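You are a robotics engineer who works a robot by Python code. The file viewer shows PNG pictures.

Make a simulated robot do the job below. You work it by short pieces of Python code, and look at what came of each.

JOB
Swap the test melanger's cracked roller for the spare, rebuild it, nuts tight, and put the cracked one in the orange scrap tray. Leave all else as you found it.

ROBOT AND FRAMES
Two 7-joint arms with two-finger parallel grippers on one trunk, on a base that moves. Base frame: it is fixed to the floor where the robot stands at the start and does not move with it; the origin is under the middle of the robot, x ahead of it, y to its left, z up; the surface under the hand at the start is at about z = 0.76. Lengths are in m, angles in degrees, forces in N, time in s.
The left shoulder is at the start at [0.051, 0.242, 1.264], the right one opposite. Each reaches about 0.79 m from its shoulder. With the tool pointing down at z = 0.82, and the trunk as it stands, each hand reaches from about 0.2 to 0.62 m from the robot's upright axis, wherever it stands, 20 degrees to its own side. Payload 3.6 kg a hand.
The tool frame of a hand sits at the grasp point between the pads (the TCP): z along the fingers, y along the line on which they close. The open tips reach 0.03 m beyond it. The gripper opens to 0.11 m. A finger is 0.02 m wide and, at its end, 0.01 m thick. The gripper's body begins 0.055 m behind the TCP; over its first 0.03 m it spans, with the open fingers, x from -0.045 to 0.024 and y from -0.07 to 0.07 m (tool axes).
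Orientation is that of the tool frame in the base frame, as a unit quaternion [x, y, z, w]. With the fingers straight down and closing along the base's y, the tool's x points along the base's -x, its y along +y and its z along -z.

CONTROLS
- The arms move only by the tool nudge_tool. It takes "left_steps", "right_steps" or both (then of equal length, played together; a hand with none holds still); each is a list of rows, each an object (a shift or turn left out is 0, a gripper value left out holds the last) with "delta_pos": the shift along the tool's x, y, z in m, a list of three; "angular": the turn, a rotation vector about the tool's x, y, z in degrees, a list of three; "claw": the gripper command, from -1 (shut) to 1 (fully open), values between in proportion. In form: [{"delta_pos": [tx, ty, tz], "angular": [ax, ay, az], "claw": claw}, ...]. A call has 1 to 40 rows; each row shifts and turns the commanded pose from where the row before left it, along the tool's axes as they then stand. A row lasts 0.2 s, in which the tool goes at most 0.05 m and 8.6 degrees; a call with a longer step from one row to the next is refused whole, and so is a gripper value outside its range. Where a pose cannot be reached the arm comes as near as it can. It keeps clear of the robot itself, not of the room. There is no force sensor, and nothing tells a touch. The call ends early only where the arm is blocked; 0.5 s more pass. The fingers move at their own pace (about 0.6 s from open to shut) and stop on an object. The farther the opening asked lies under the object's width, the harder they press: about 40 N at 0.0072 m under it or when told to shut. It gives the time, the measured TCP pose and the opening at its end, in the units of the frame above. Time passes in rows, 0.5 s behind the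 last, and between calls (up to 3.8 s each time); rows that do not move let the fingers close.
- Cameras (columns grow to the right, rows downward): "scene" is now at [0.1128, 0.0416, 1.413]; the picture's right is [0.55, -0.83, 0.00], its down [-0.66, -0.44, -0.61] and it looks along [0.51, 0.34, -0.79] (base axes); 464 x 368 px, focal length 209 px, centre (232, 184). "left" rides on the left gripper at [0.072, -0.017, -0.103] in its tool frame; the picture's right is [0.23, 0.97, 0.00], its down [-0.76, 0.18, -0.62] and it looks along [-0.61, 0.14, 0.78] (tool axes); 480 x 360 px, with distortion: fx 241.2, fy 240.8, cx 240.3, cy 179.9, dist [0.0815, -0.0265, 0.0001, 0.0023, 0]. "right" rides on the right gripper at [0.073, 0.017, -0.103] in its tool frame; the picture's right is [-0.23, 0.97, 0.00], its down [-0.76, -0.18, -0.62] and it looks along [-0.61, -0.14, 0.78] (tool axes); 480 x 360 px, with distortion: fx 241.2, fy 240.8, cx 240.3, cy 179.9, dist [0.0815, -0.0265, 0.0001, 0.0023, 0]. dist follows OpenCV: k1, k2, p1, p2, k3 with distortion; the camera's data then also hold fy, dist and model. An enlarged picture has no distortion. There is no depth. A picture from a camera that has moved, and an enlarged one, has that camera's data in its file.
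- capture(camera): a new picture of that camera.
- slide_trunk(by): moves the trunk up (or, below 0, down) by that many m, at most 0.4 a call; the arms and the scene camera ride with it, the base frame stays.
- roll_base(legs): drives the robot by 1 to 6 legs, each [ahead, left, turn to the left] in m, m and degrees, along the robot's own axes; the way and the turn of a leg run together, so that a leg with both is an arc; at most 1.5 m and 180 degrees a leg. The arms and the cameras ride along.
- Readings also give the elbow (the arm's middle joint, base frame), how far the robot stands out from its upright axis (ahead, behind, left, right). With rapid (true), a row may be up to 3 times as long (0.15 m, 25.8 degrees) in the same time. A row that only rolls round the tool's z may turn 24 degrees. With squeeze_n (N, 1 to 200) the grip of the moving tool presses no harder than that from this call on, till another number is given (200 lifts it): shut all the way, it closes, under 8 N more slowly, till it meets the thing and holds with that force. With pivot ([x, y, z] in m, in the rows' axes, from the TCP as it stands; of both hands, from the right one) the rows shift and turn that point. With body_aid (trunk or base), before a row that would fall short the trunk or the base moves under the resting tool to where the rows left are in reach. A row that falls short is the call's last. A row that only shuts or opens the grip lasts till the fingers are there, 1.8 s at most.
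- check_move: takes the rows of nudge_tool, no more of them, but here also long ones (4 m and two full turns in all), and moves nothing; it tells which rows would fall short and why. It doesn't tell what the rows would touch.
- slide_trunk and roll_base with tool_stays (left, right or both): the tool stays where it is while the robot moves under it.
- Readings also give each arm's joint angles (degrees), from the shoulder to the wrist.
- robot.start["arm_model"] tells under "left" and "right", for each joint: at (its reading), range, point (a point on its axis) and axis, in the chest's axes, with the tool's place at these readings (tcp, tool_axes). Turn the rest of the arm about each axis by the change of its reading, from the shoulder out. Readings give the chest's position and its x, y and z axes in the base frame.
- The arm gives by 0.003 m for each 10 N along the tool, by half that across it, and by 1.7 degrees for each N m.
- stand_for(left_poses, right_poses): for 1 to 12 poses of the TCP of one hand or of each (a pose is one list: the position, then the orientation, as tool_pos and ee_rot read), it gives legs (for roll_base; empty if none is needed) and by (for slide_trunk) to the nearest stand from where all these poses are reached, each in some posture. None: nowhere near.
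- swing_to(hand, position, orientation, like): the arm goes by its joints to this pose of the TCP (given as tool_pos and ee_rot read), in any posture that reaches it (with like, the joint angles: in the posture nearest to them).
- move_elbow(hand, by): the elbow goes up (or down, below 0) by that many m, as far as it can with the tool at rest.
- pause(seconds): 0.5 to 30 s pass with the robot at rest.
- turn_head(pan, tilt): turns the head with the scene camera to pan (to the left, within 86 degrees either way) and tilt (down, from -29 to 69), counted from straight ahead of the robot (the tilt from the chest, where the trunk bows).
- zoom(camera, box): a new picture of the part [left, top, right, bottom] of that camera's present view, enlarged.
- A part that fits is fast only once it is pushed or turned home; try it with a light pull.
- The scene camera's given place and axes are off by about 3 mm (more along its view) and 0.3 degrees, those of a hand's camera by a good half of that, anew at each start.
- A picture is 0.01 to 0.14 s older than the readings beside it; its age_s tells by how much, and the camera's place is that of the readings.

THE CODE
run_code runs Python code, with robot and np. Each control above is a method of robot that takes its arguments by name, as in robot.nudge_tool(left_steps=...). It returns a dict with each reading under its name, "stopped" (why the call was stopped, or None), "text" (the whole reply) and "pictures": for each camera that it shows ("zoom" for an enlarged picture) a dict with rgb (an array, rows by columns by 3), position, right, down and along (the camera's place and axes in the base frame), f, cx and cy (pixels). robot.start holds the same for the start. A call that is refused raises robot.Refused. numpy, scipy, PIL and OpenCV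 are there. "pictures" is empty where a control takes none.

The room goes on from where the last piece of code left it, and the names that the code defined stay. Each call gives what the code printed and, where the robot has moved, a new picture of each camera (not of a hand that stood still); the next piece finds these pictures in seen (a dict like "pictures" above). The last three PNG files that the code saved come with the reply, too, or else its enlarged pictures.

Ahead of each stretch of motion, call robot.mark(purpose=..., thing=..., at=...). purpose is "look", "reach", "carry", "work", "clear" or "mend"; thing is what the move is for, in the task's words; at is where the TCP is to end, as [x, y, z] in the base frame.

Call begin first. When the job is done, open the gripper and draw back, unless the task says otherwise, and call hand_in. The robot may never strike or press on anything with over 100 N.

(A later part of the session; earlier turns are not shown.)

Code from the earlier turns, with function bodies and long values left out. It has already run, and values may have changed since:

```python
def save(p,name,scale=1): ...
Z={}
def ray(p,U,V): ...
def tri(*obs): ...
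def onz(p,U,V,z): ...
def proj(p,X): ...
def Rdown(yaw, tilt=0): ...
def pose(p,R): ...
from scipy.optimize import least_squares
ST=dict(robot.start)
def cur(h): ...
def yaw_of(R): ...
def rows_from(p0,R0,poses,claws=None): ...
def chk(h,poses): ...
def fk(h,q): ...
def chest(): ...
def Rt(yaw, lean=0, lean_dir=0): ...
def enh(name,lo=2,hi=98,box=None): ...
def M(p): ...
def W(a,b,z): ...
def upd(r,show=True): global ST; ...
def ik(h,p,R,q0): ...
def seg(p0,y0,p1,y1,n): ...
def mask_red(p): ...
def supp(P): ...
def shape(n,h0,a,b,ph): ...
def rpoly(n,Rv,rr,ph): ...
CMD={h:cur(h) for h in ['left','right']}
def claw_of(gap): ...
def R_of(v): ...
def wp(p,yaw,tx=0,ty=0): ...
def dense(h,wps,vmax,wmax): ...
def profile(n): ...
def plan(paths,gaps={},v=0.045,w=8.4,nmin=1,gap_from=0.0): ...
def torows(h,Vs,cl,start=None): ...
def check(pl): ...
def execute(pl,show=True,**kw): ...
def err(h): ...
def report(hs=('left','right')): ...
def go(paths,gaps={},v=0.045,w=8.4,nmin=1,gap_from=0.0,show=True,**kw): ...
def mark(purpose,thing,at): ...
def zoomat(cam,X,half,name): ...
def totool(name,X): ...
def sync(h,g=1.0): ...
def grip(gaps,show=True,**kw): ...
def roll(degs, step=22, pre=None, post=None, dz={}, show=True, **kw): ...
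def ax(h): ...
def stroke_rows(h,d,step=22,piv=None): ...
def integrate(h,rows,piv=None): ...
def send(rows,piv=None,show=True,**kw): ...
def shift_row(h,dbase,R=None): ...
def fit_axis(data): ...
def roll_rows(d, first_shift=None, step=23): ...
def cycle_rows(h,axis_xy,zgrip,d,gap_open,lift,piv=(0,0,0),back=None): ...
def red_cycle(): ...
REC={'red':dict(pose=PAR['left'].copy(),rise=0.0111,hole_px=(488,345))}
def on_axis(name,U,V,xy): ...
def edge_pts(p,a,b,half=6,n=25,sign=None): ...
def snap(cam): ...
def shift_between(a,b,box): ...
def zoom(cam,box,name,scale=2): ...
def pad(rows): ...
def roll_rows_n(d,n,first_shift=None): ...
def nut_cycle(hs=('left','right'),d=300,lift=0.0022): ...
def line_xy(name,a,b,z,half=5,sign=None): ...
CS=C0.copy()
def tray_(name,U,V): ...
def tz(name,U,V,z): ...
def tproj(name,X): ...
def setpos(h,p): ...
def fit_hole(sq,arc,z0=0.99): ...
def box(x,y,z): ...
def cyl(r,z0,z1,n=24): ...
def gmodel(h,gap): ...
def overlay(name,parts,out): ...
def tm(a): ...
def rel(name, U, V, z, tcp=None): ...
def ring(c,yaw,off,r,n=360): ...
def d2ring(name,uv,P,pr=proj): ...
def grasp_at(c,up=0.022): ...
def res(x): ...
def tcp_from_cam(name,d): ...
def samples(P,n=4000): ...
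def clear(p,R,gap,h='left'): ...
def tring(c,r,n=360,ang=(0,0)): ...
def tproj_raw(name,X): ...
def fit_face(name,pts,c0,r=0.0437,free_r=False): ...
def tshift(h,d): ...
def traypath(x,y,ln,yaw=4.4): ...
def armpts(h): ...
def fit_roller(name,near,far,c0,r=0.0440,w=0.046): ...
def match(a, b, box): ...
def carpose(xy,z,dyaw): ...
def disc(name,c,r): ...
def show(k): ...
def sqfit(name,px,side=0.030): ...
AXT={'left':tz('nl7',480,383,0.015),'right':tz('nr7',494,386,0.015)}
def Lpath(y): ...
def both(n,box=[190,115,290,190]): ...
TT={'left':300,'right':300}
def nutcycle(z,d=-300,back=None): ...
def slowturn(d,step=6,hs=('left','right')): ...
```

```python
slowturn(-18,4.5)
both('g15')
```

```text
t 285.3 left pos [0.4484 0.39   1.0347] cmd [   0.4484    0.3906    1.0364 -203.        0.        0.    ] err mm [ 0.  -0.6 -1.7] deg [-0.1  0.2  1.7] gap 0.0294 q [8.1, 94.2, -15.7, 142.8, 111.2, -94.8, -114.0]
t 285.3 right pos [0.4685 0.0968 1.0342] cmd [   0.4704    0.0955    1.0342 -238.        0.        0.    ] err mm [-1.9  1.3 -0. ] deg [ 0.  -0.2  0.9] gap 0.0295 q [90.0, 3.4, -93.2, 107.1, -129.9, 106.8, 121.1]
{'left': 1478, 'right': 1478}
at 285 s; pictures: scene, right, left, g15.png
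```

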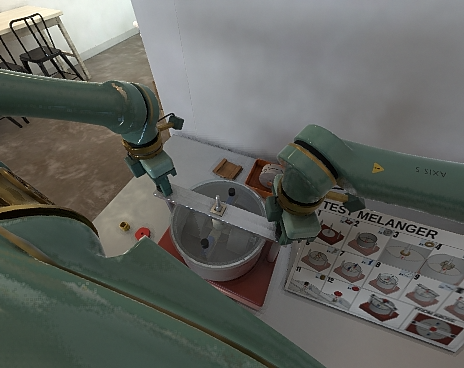

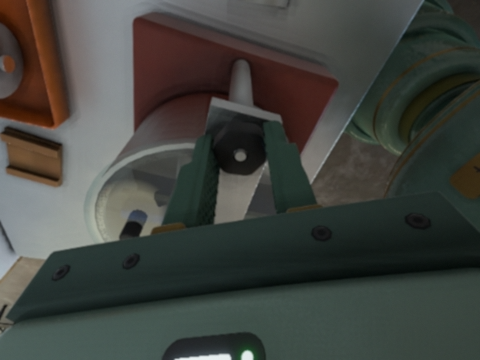

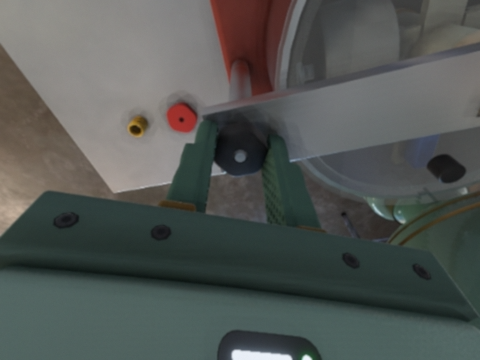

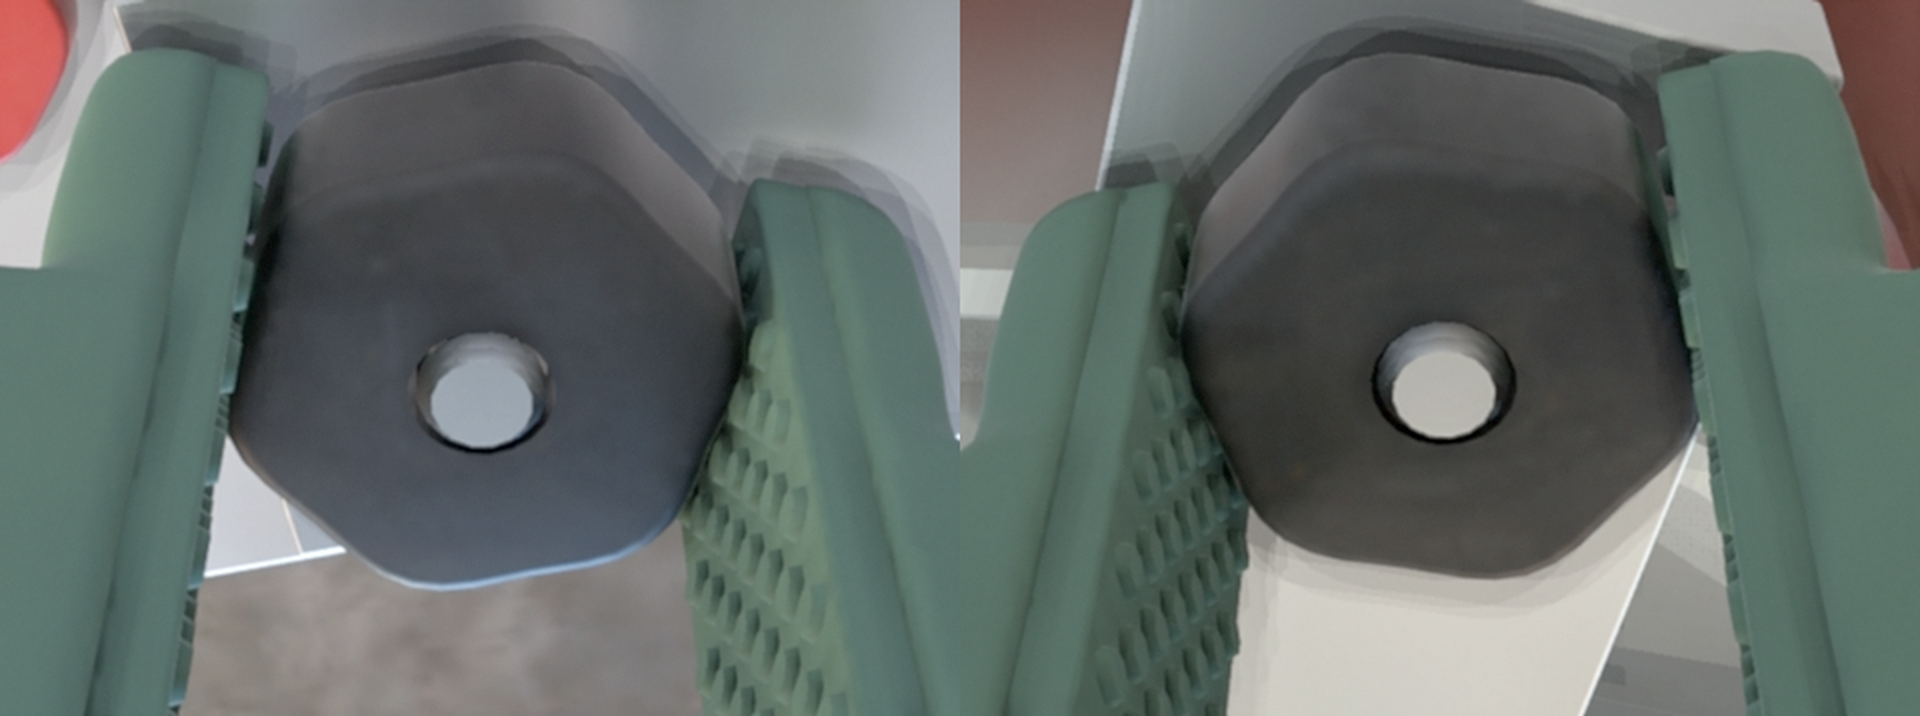

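```python
slowturn(-8,2.7)
both('g16')
```

```text
t 286.2 left pos [0.448  0.3903 1.0347] cmd [   0.4484    0.3906    1.0364 -211.        0.        0.    ] err mm [-0.4 -0.3 -1.7] deg [-0.3  0.2  2. ] gap 0.0297 q [8.7, 94.7, -16.6, 142.7, 111.1, -93.8, -122.4]
t 286.2 right pos [0.4686 0.097  1.0342] cmd [   0.4704    0.0955    1.0342 -246.        0.        0.    ] err mm [-1.8  1.5 -0. ] deg [-0.1 -0.1  1.2] gap 0.0296 q [89.0, 3.5, -92.4, 106.9, -131.1, 108.1, 127.9]
{'left': 1486, 'right': 1486}
at 286 s; pictures: scene, right, left, g16.png
```

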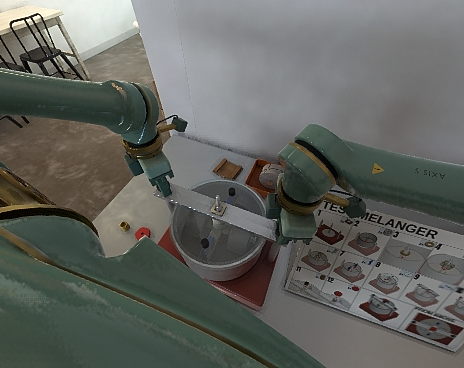

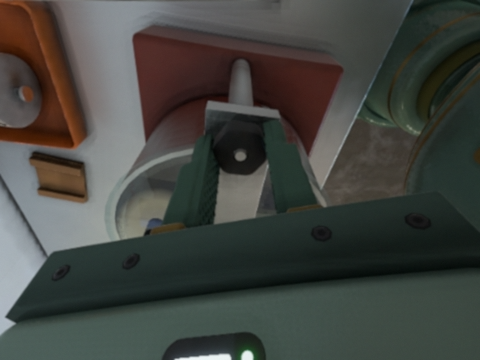

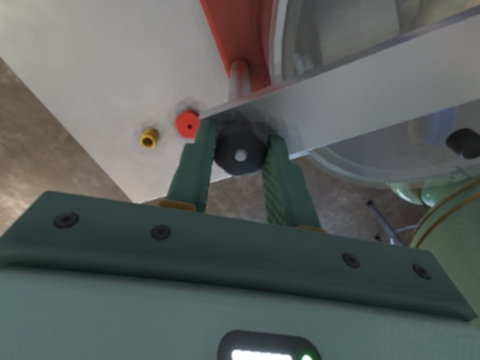

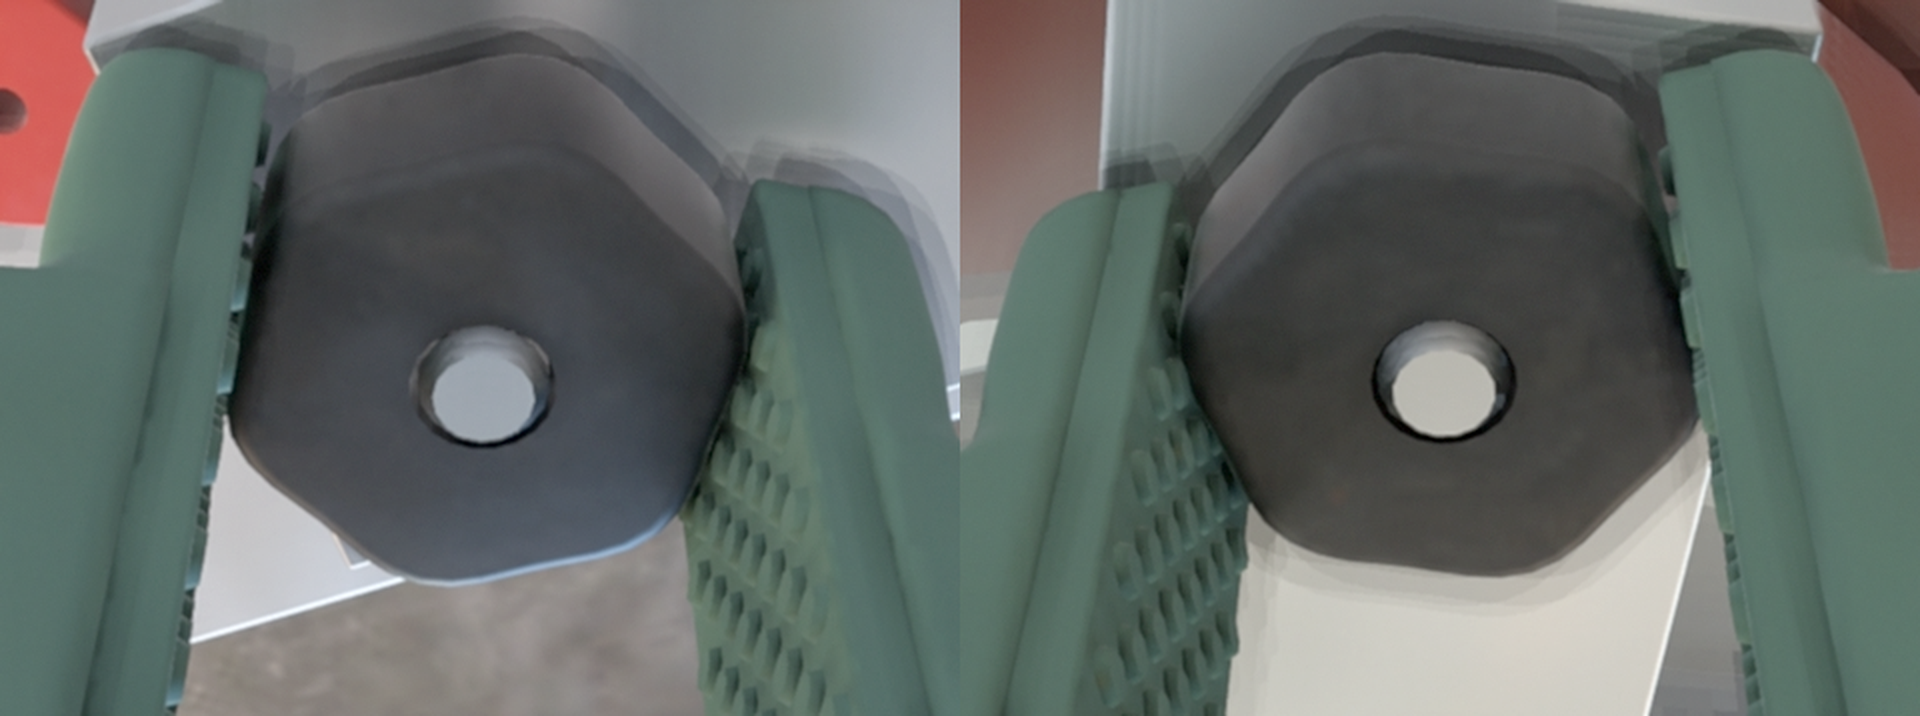

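```python
from scipy import ndimage as ndi
def studfit(name,c0,dbg=False):
    I=Z[name]['rgb'].astype(float).mean(2);I=ndi.gaussian_filter(I,0.5)
    cx,cy=c0[0]/2,c0[1]/2   # stud face centre guess (real px)
    out={}
    # stud face: lower half edges (bright -> dark)
    for it in range(3):
        P=[]
        for a in np.radians(np.arange(5,176,5)):
            s=np.arange(0.7,1.3,0.005);x=cx+25.5*s*np.cos(a);y=cy+21.8*s*np.sin(a)
            v=ndi.map_coordinates(I,[y,x],order=3);g=ndi.gaussian_filter1d(v,3,order=1);k=np.argmin(g);P.append((x[k],y[k]))
        P=np.array(P)
        r=least_squares(lambda q:(np.hypot((P[:,0]-q[0])/q[2],(P[:,1]-q[1])/(q[2]*0.855))-1)*25,[cx,cy,25.5],loss='soft_l1',f_scale=0.3);cx,cy,rr=r.x
    sb=cy+rr*0.855
    # hole rim: lower part (dark -> nut)
    hx,hy=cx,cy
    cols=np.arange(-6,6.1,1);ys=np.arange(sb+0.3,sb+32,0.05)
    prof=np.mean([ndi.map_coordinates(I,[ys-(dx**2)/(2*41),np.full_like(ys,cx+dx)],order=3) for dx in cols],0)
    g=ndi.gaussian_filter1d(prof,10,order=1);k=np.argmax(g)
    return cx*2,sb*2,rr*2,ys[k]*2,(ys[k]-sb)*2,prof.min(),prof[-1]
G={'nl1':(482,386),'nl2':(484,368),'nl3':(481,374),'nl4':(480,352),'g8l':(481,348),'g9l':(481,358),'g10l':(486,376),'g11l':(482,406),'g12l':(482,403),'g13l':(482,403),'g14l':(482,403),'g15l':(482,404),'g16l':(483,398),
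'nr1':(492,414),'nr2':(491,404),'nr3':(488,381),'nr4':(491,384),'g8r':(490,360),'g9r':(490,366),'g10r':(489,382),'g11r':(491,401),'g12r':(491,418),'g13r':(487,405),'g14r':(486,402),'g15r':(484,394),'g16r':(484,393)}
for k,c in G.items(): print(k,np.round(studfit(k,c),2))
```

```text
nl1 [483.76 428.18  54.74 435.98   7.8    2.49  30.73]
nl2 [483.21 410.73  50.6  427.73  17.     3.59  35.92]
nl3 [479.9  414.74  50.07 441.14  26.4    2.72  32.49]
nl4 [479.45 394.63  49.03 440.23  45.6    3.99  35.58]
g8l [480.4  389.75  49.02 442.85  53.1    2.32  32.19]
g9l [480.76 399.48  49.35 443.38  43.9    0.94  36.07]
g10l [484.24 418.28  50.75 453.38  35.1    2.29  40.95]
g11l [481.09 448.41  51.13 463.51  15.1    2.01  44.06]
g12l [477.03 444.62  58.39 453.22   8.6    3.69  34.77]
g13l [476.6  445.46  58.37 452.96   7.5    2.68  42.17]
g14l [478.4  446.27  54.19 453.07   6.8    2.27  48.76]
g15l [480.84 446.66  50.92 453.26   6.6    3.54  56.4 ]
g16l [482.57 441.05  50.62 447.75   6.7    4.6   53.85]
nr1 [491.05 457.09  50.35 464.39   7.3    1.61  45.49]
nr2 [490.61 446.06  50.33 463.76  17.7    0.22  37.69]
nr3 [487.02 423.42  50.58 451.02  27.6    0.29  39.02]
nr4 [490.07 425.56  49.79 472.66  47.1    0.18  39.4 ]
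g8r [489.37 401.78  48.96 454.28  52.5    0.12  39.21]
g9r [488.74 407.43  49.48 450.63  43.2    0.25  46.33]
g10r [487.82 423.99  50.17 458.09  34.1    0.1   46.21]
g11r [490.54 443.45  50.35 458.25  14.8    0.44  47.75]
g12r [490.63 460.1   50.62 468.4    8.3    0.67  37.1 ]
g13r [486.48 447.52  51.04 454.82   7.3    1.33  41.04]
g14r [485.43 444.59  51.05 451.79   7.2    1.9   44.99]
g15r [482.97 436.67  51.12 443.97   7.3    1.3   39.52]
g16r [483.12 435.5   51.02 442.6    7.1    1.34  41.44]
at 286 s; pictures: none, as the robot has not moved
```

```python
pl_=[wp((0.4484,0.3906,1.075),-211),wp((0.455,0.47,1.075),-185),wp((0.40,0.56,0.98),-140),wp((0.3685,0.569,0.88),-105),wp((0.3685,0.569,0.845),-100)]
pr_=[wp((0.4704,0.0955,1.075),-246),wp((0.45,0.02,1.08),-230),wp((0.39,-0.12,1.06),-180)]
print(check(plan({'left':pl_,'right':pr_},{'left':0.05},0.045,8.4,1,0.4)))
mark('clear','black nuts',[0.4484,0.3906,1.075])
grip({'left':0.045,'right':0.045})
both('g17')
mark('reach','spring',[0.3685,0.569,0.7946])
go({'left':pl_,'right':pr_},{'left':0.05},v=0.045,gap_from=0.4)
zoom('left',[170,60,310,165],'h1s')
zoomat('scene',[*CS,1.0],75,'sh1')
```

```text
right hand would fall short: row 14, 15 (row 14: joint 4 at its end (1 is at the shoulder); short by 0.01 m and 4.0 degrees; the last pose is in reach with the trunk moved by 0.05 m; with body_aid the robot looks for a place from which the rows are in reach)
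t 287.0 left pos [0.4483 0.3919 1.0343] cmd [   0.4484    0.3906    1.0364 -211.        0.        0.    ] err mm [-0.1  1.3 -2.1] deg [-0.3 -0.   0.3] gap 0.0447 q [8.7, 94.4, -16.5, 142.7, 111.0, -94.2, -124.0]
t 287.0 right pos [0.4686 0.0961 1.0355] cmd [   0.4704    0.0955    1.0342 -246.        0.        0.    ] err mm [-1.8  0.6  1.3] deg [-0.1 -0.1  0.1] gap 0.0444 q [88.8, 3.5, -92.3, 107.1, -131.4, 108.4, 129.0]
Traceback (most recent call last):
  File "code158", line 8, in <module>
    go({'left':pl_,'right':pr_},{'left':0.05},v=0.045,gap_from=0.4)
    ~~^^^^^^^^^^^^^^^^^^^^^^^^^^^^^^^^^^^^^^^^^^^^^^^^^^^^^^^^^^^^^
  File "code27", line 59, in go
    if 'every row is in reach' not in t or 'short' in t: raise RuntimeError(t)
                                                         ^^^^^^^^^^^^^^^^^^^^^
RuntimeError: right hand would fall short: row 14, 15 (row 14: joint 4 at its end (1 is at the shoulder); short by 0.01 m and 4.0 degrees; the last pose is in reach with the trunk moved by 0.05 m; with body_aid the robot looks for a place from which the rows are in reach)
at 287 s; pictures: scene, right, left, g17.png
```

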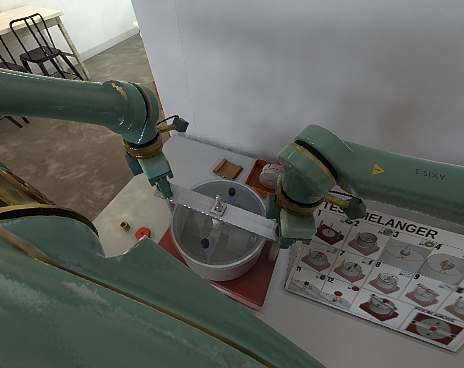

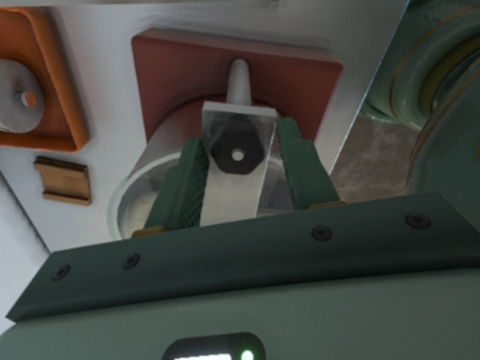

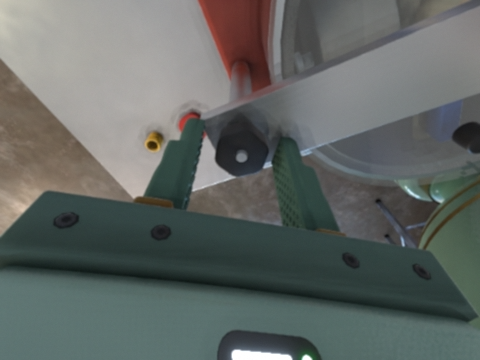

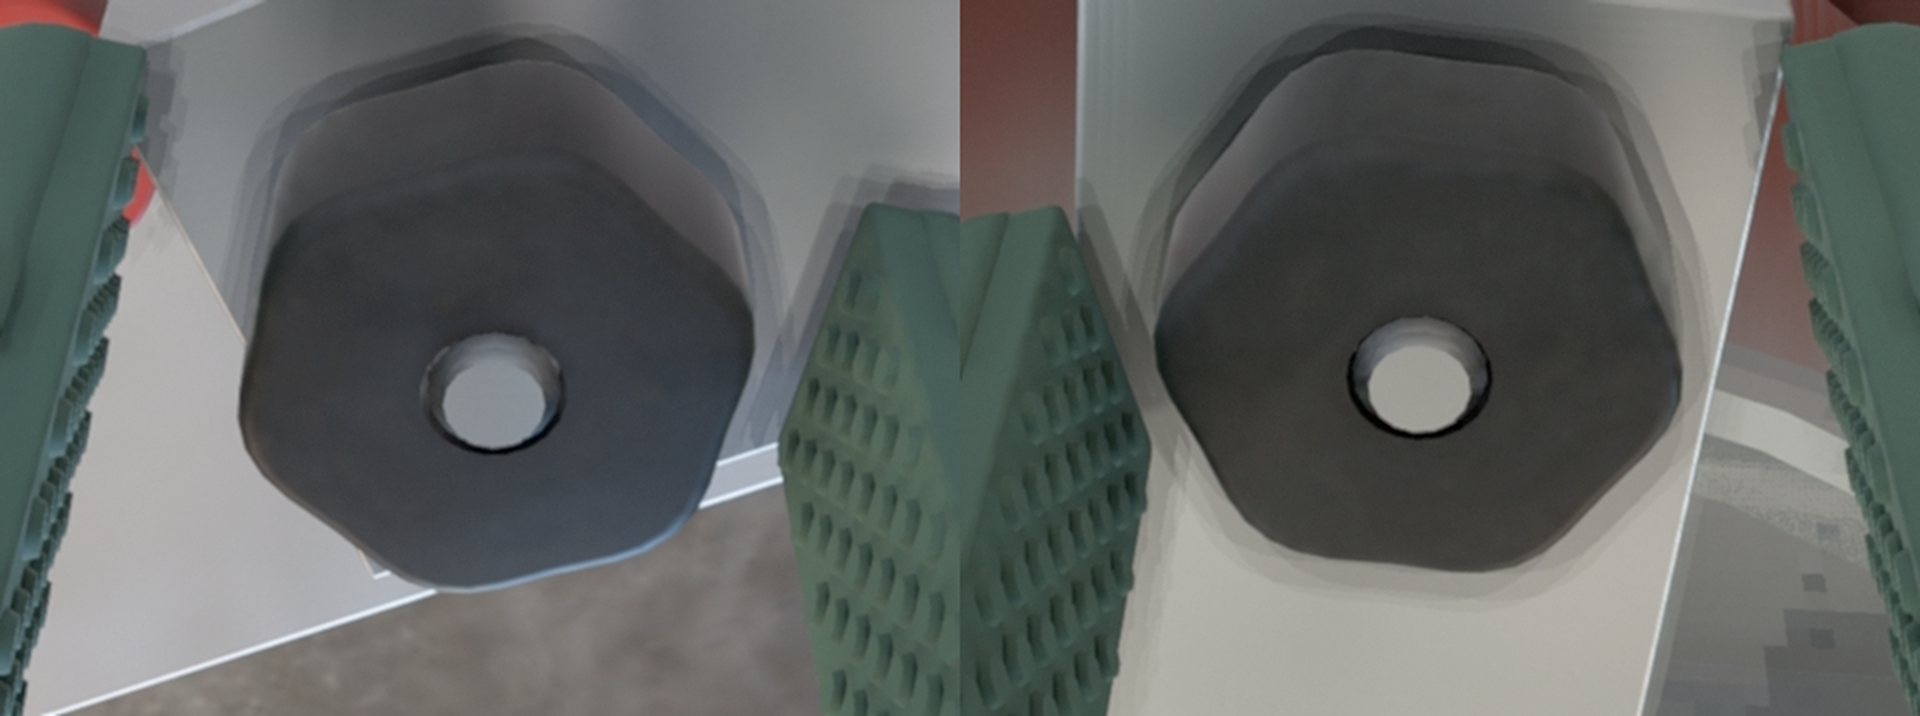

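```python
pr_=[wp((0.4704,0.0955,1.075),-246),wp((0.46,0.02,1.08),-230),wp((0.44,-0.12,1.05),-180)]
go({'left':pl_,'right':pr_},{'left':0.05},v=0.045,gap_from=0.4)
zoom('left',[170,60,310,165],'h1s')
zoomat('scene',[*CS,1.0],75,'sh1')
print(REC['spring'])
for k in ('l14','l16','l18'): print(k,Z[k]['tool'][0],Z[k]['f'],Z[k]['cx'],Z[k]['cy'])
```

```text
t 290.7 left pos [0.3696 0.5699 0.8453] cmd [   0.3685    0.569     0.845  -100.        0.        0.    ] err mm [1.1 0.9 0.3] deg [ 0.2 -0.   0.2] gap 0.0498 q [22.7, 100.2, -81.1, 113.6, 74.7, -34.0, -56.4]
t 290.7 right pos [ 0.4389 -0.119   1.0524] cmd [   0.44   -0.12    1.05 -180.      0.      0.  ] err mm [-1.1  1.   2.4] deg [0.3 0.1 0. ] gap 0.0444 q [100.8, 46.5, -101.6, 136.7, -122.4, 98.1, 54.0]
{'pose': array([ 0.4594,  0.2428,  1.042 , 32.    ,  0.    ,  0.    ]), 'actual': array([0.4606, 0.2412, 1.0422]), 'table': array([ 0.37  ,  0.57  ,  0.7943, 32.    ,  0.    ,  0.    ])}
l14 [0.4606 0.2412 1.0422] 828.8 241.4 306.2
l16 [0.3687 0.5689 0.7946] 583.9 241.3 285.5
l18 [0.3683 0.5702 0.7926] 583.9 241.3 285.5
at 291 s; pictures: scene, right, left, h1s.png, sh1.png
```

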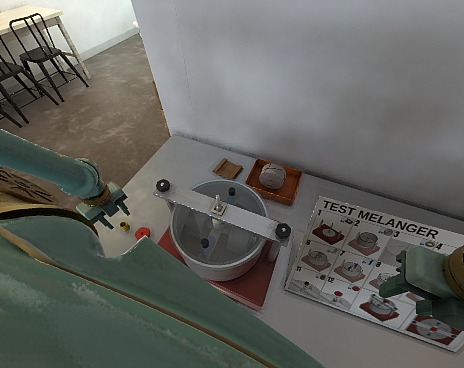

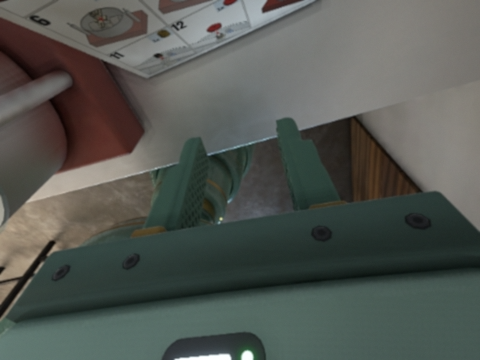

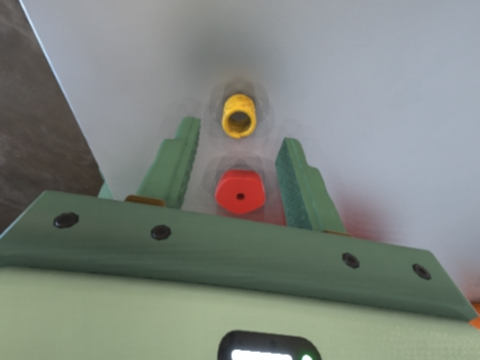

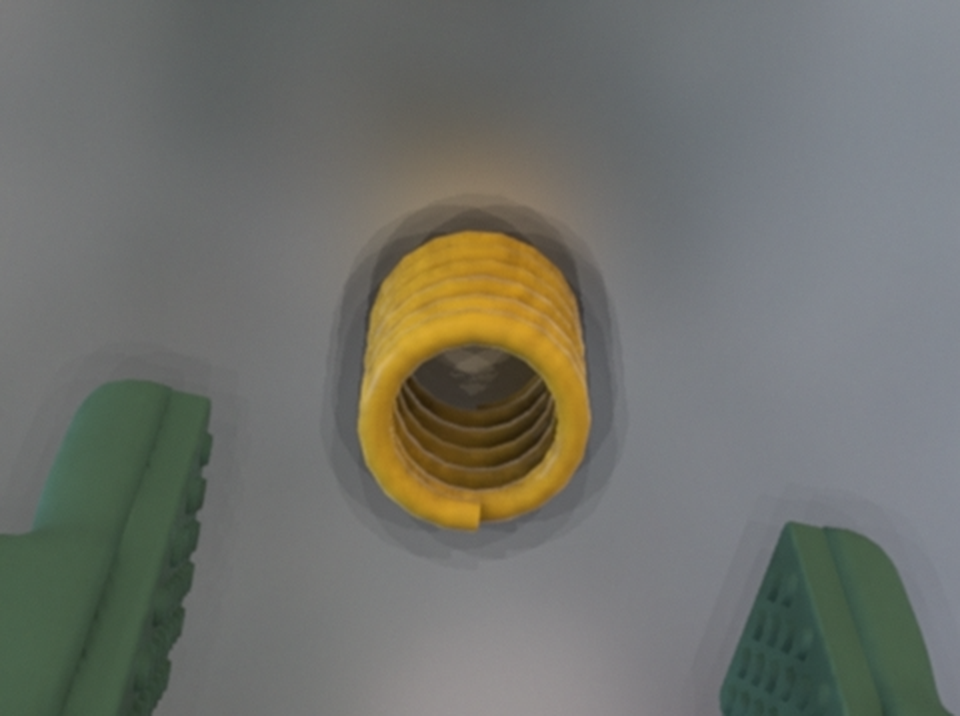

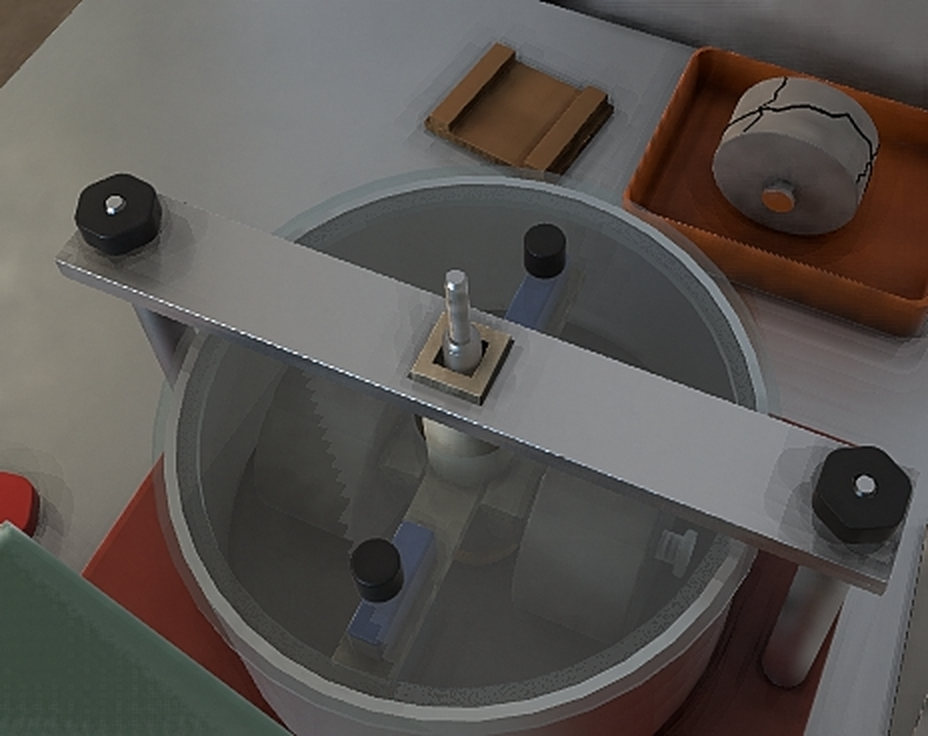

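```python
for z in (0.056,0.059,0.062): print(z,tz('h1s',475,418,z),np.linalg.norm(tz('h1s',359,420,z)-tz('h1s',591,420,z)).round(4))
d=tz('h1s',475,418,0.059)-AXT['left'];d[2]=0
t=tshift('left',d);t[2]=0.7945;a=t.copy();a[2]=0.825
go({'left':[a,t]},v=0.02)
zoom('left',[170,110,310,215],'h2s');show('l14');show('l16')
```

```text
0.056 [ 0.0017 -0.0007  0.056 ] 0.0237
0.059 [ 0.0003 -0.0004  0.059 ] 0.0242
0.062 [-0.0011 -0.0001  0.062 ] 0.0246
t 291.8 left pos [0.3684 0.5706 0.7943] cmd [   0.3679    0.5688    0.7945 -100.        0.        0.    ] err mm [ 0.5  1.8 -0.2] deg [0.  0.2 0. ] gap 0.0498 q [20.9, 91.8, -82.7, 105.2, 69.7, -31.1, -54.8]
at 292 s; pictures: scene, left, h2s.png, l14_v.png, l16_v.png
```

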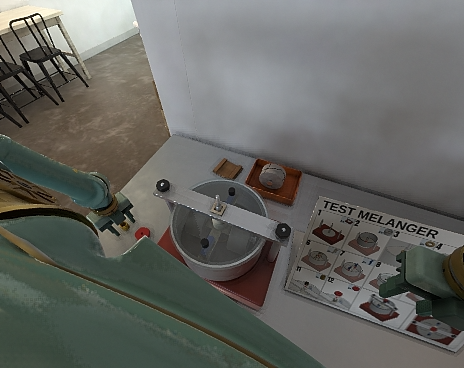

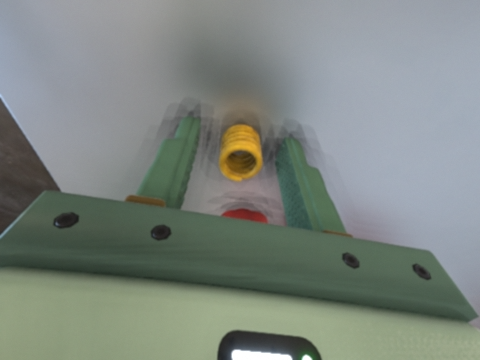

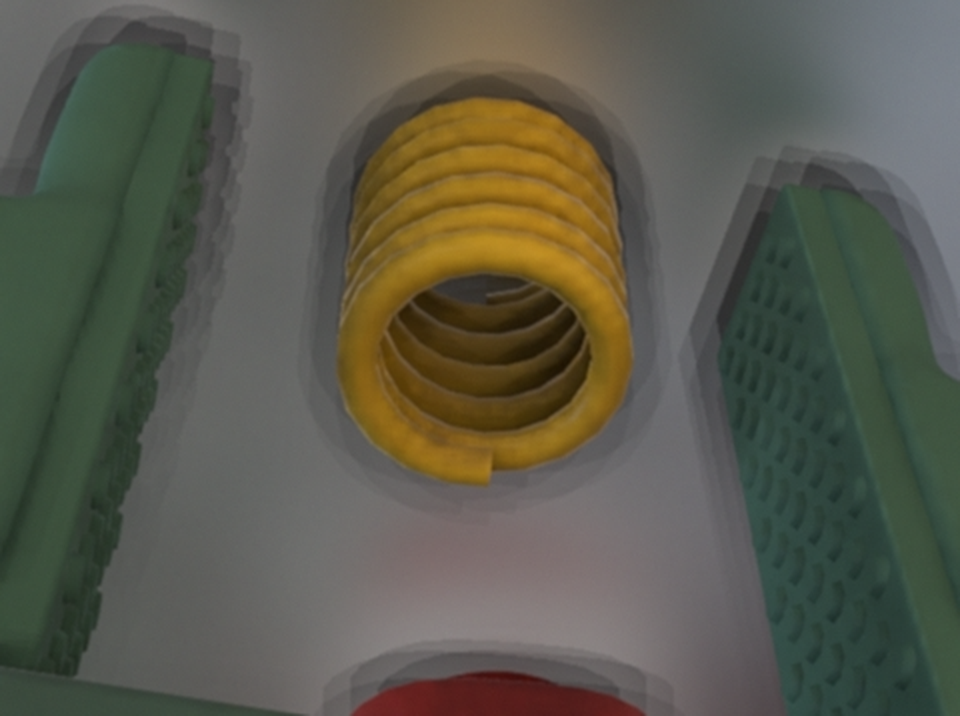

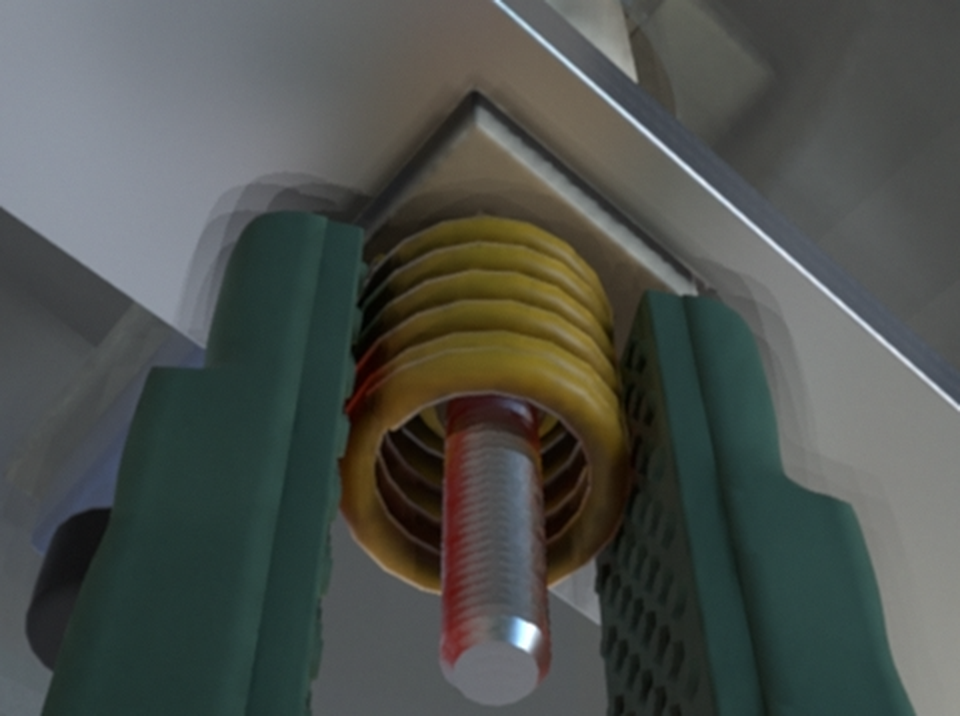

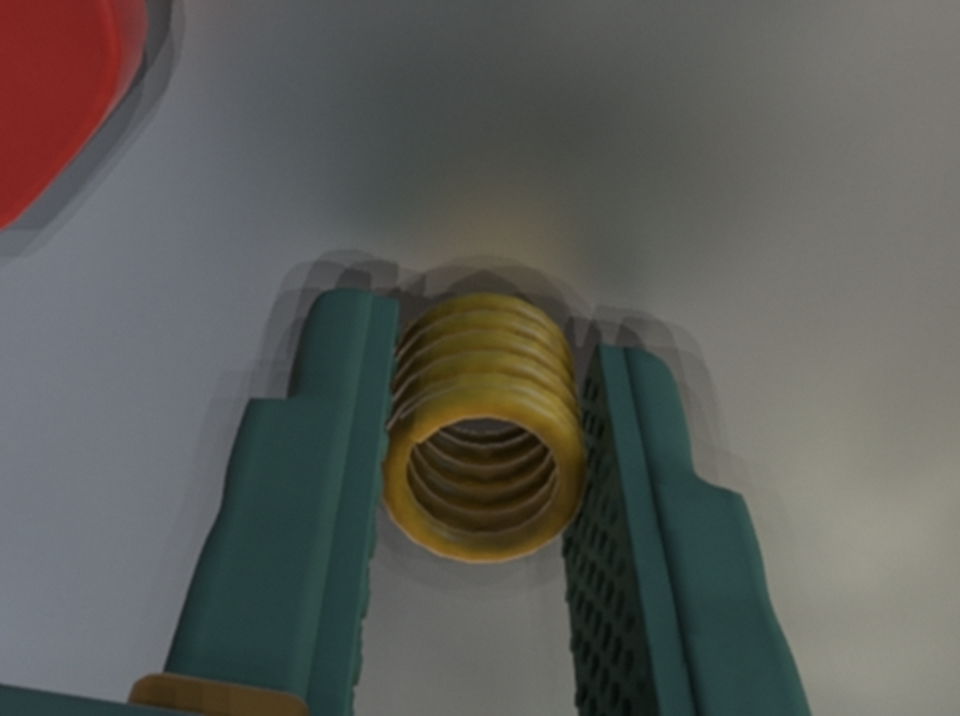

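```python
print(tz('h2s',485,350,0.008))
pl_=[wp((0.368,0.569,0.86),-100),wp((0.40,0.55,0.98),-80),wp((0.462,0.46,1.095),-55),wp((0.468,0.30,1.122),-30),wp((0.4594,0.2432,1.112),-20),wp((0.4594,0.2432,1.102),-20)]
t=check(plan({'left':pl_}));print(t)
assert 'short' not in t
grip({'left':0.0},squeeze_n=15)
zoom('left',[170,110,310,215],'h3s')
assert 0.02<ST['left_finger_gap']<0.026
mark('carry','spring',[0.4594,0.2432,1.042])
go({'left':pl_},v=0.045)
zoom('left',[170,60,310,165],'h4s')
zoomat('scene',[*CS,1.06],25,'sh4')
```

```text
[0.0011 0.0004 0.008 ]
every row is in reach
t 294.3 left pos [0.3683 0.5707 0.7943] cmd [   0.3679    0.5688    0.7945 -100.        0.        0.    ] err mm [ 0.4  1.9 -0.2] deg [0.  0.2 0. ] gap 0.0238 q [20.9, 91.8, -82.5, 105.2, 70.2, -31.3, -55.1]
t 298.0 left pos [0.4603 0.2439 1.1008] cmd [  0.4594   0.2432   1.102  -20.       0.       0.    ] err mm [ 0.9  0.7 -1.2] deg [-0.1 -0.1  0.2] gap 0.0238 q [-29.4, 142.5, 34.1, 142.1, 125.4, -59.4, 78.2]
at 298 s; pictures: scene, left, h3s.png, h4s.png, sh4.png
```

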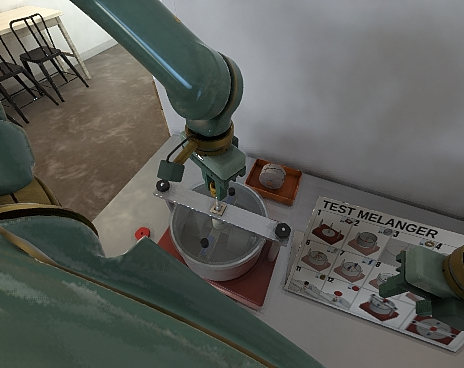

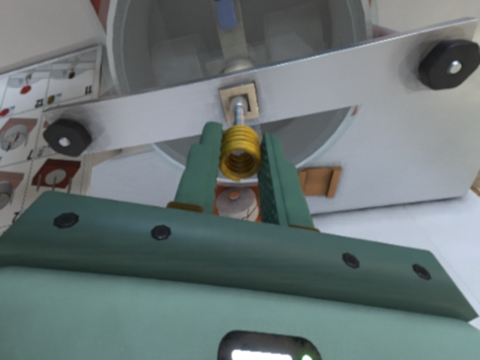

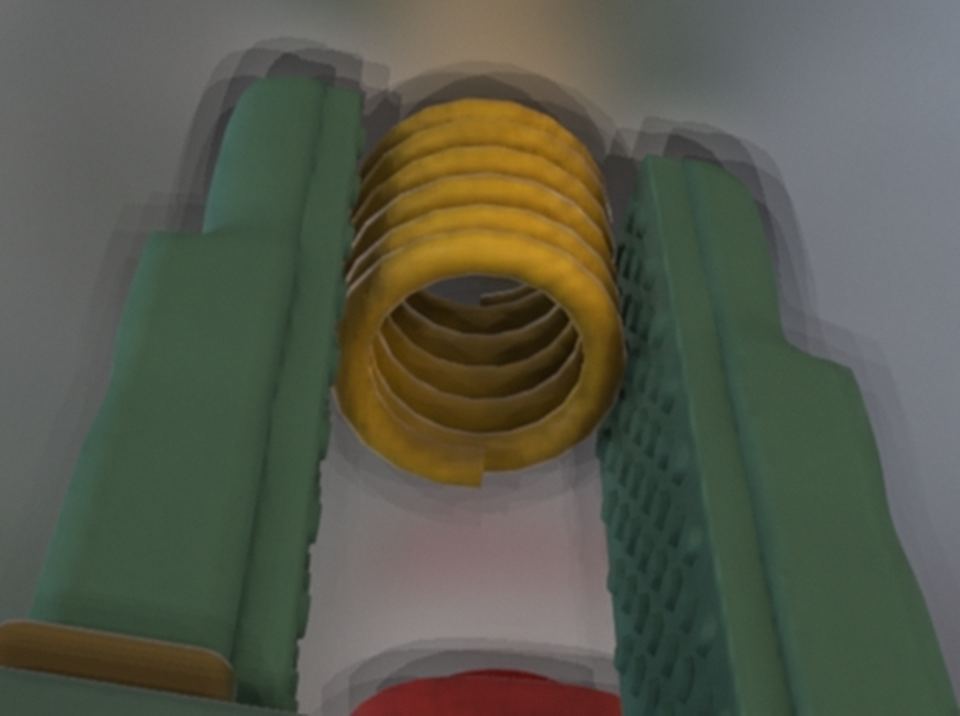

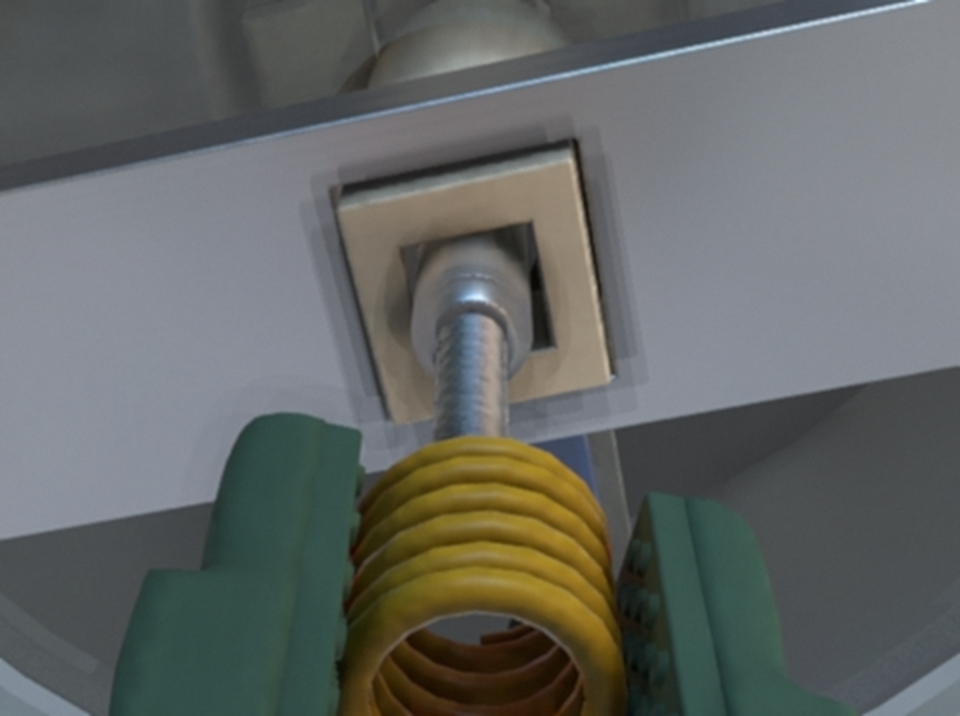

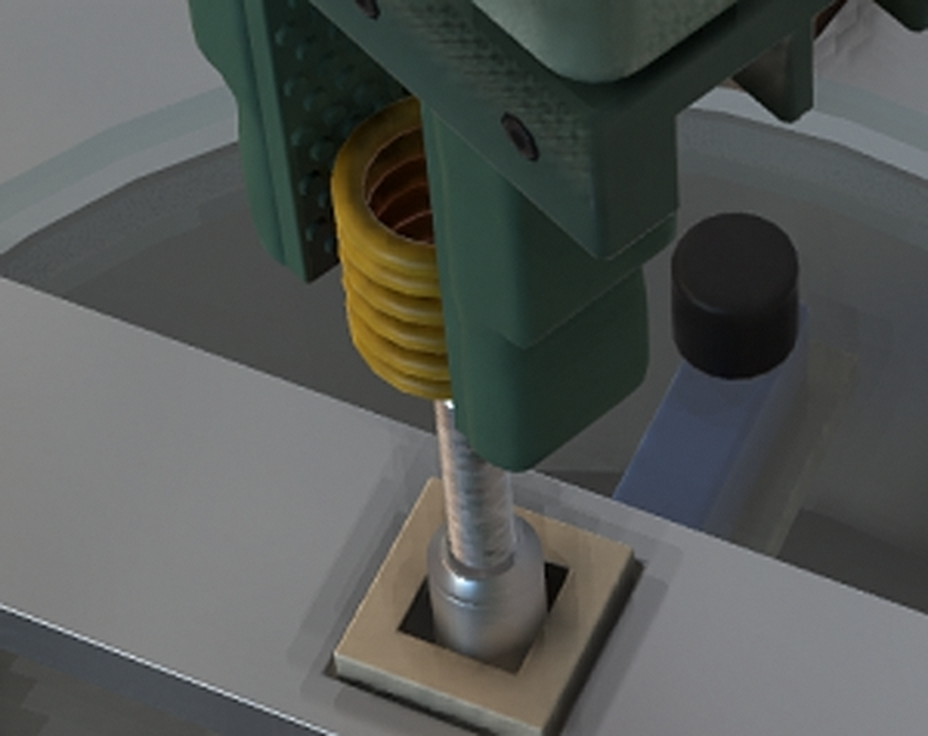

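```python
c=sqfit('h4s',[(338,208),(569,159),(611,381),(393,423)],0.028)
print('stud line',[tz('h4s',471,v,z) for v,z in ((347,0.0745),(430,0.055))])
sp=tz('h3s',477,350,0.008);print(sp)
d=c+CMD['left'][1].inv().apply([0,-0.0007,0])-sp;d[2]=0;print(d)
assert np.linalg.norm(d)<0.004
t=tshift('left',d);a=t.copy();a[2]=1.095;t[2]=1.066
go({'left':[a,t]},v=0.012)
zoom('left',[170,90,310,195],'h5s')
```

```text
h4s z 0.0965 centre(tool) [-0.0013  0.0001  0.0965] ang -25.3 -24.799999999999997
stud line [array([ 0.0013, -0.0012,  0.0745]), array([ 0.0007, -0.0009,  0.055 ])]
[ 0.0009 -0.0002  0.008 ]
[-0.00246441 -0.00033278  0.        ]
t 299.4 left pos [0.461  0.2423 1.0636] cmd [  0.4616   0.242    1.066  -20.       0.       0.    ] err mm [-0.6  0.3 -2.4] deg [-0.1 -0.1  0.2] gap 0.0238 q [-42.2, 138.9, 39.4, 141.6, 114.2, -64.0, 87.5]
at 299 s; pictures: scene, left, h5s.png
```

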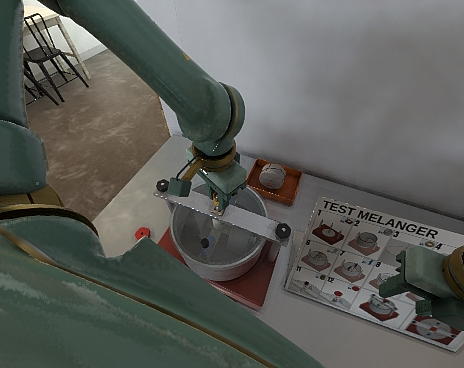

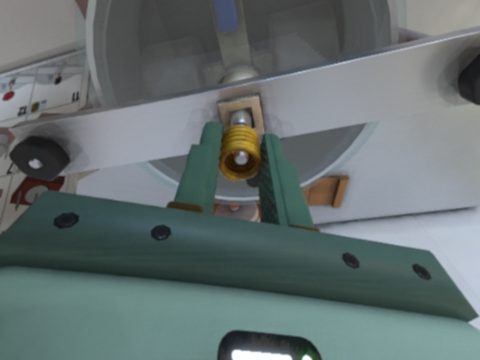

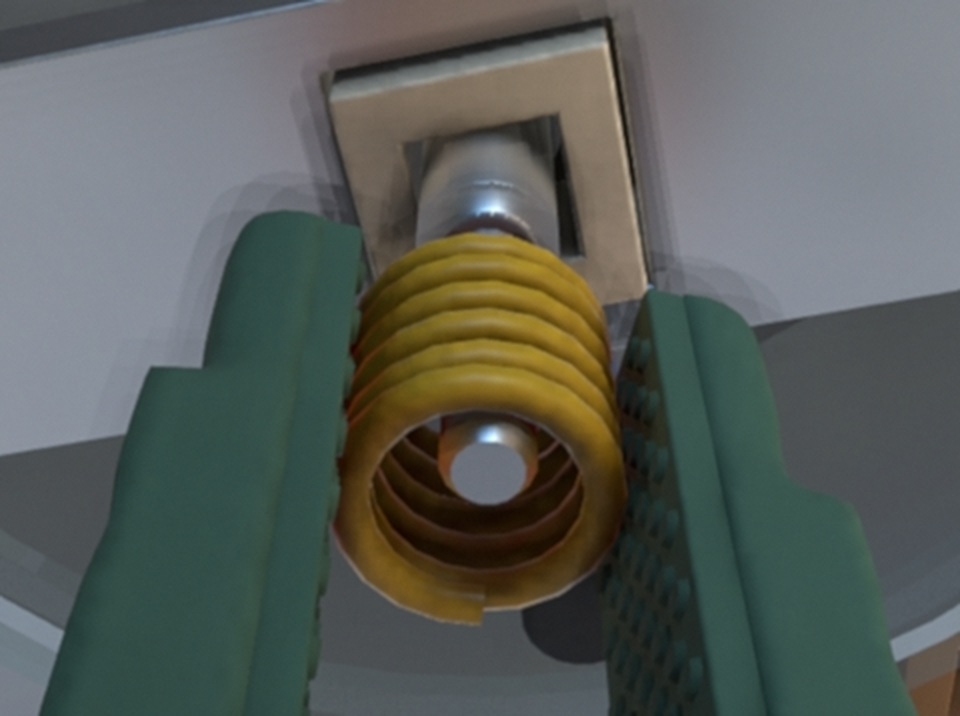

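```python
d=tz('h5s',488,472,0.0075)-tz('h5s',477,488,0.008);d[2]=0;print(d)
t=tshift('left',d*0.9);a=t.copy();a[2]=1.063;t[2]=1.0435
go({'left':[a,t]},v=0.006)
zoom('left',[170,90,310,195],'h6s')
zoomat('scene',[*CS,1.02],22,'sh6')
```

```text
[0.002  0.0004 0.    ]
t 301.2 left pos [0.4595 0.2423 1.0407] cmd [  0.46     0.243    1.0435 -20.       0.       0.    ] err mm [-0.5 -0.7 -2.8] deg [-0.  -0.1  0.2] gap 0.0238 q [-48.1, 137.8, 40.6, 141.7, 108.2, -65.4, 91.5]
at 301 s; pictures: scene, left, h6s.png, sh6.png
```

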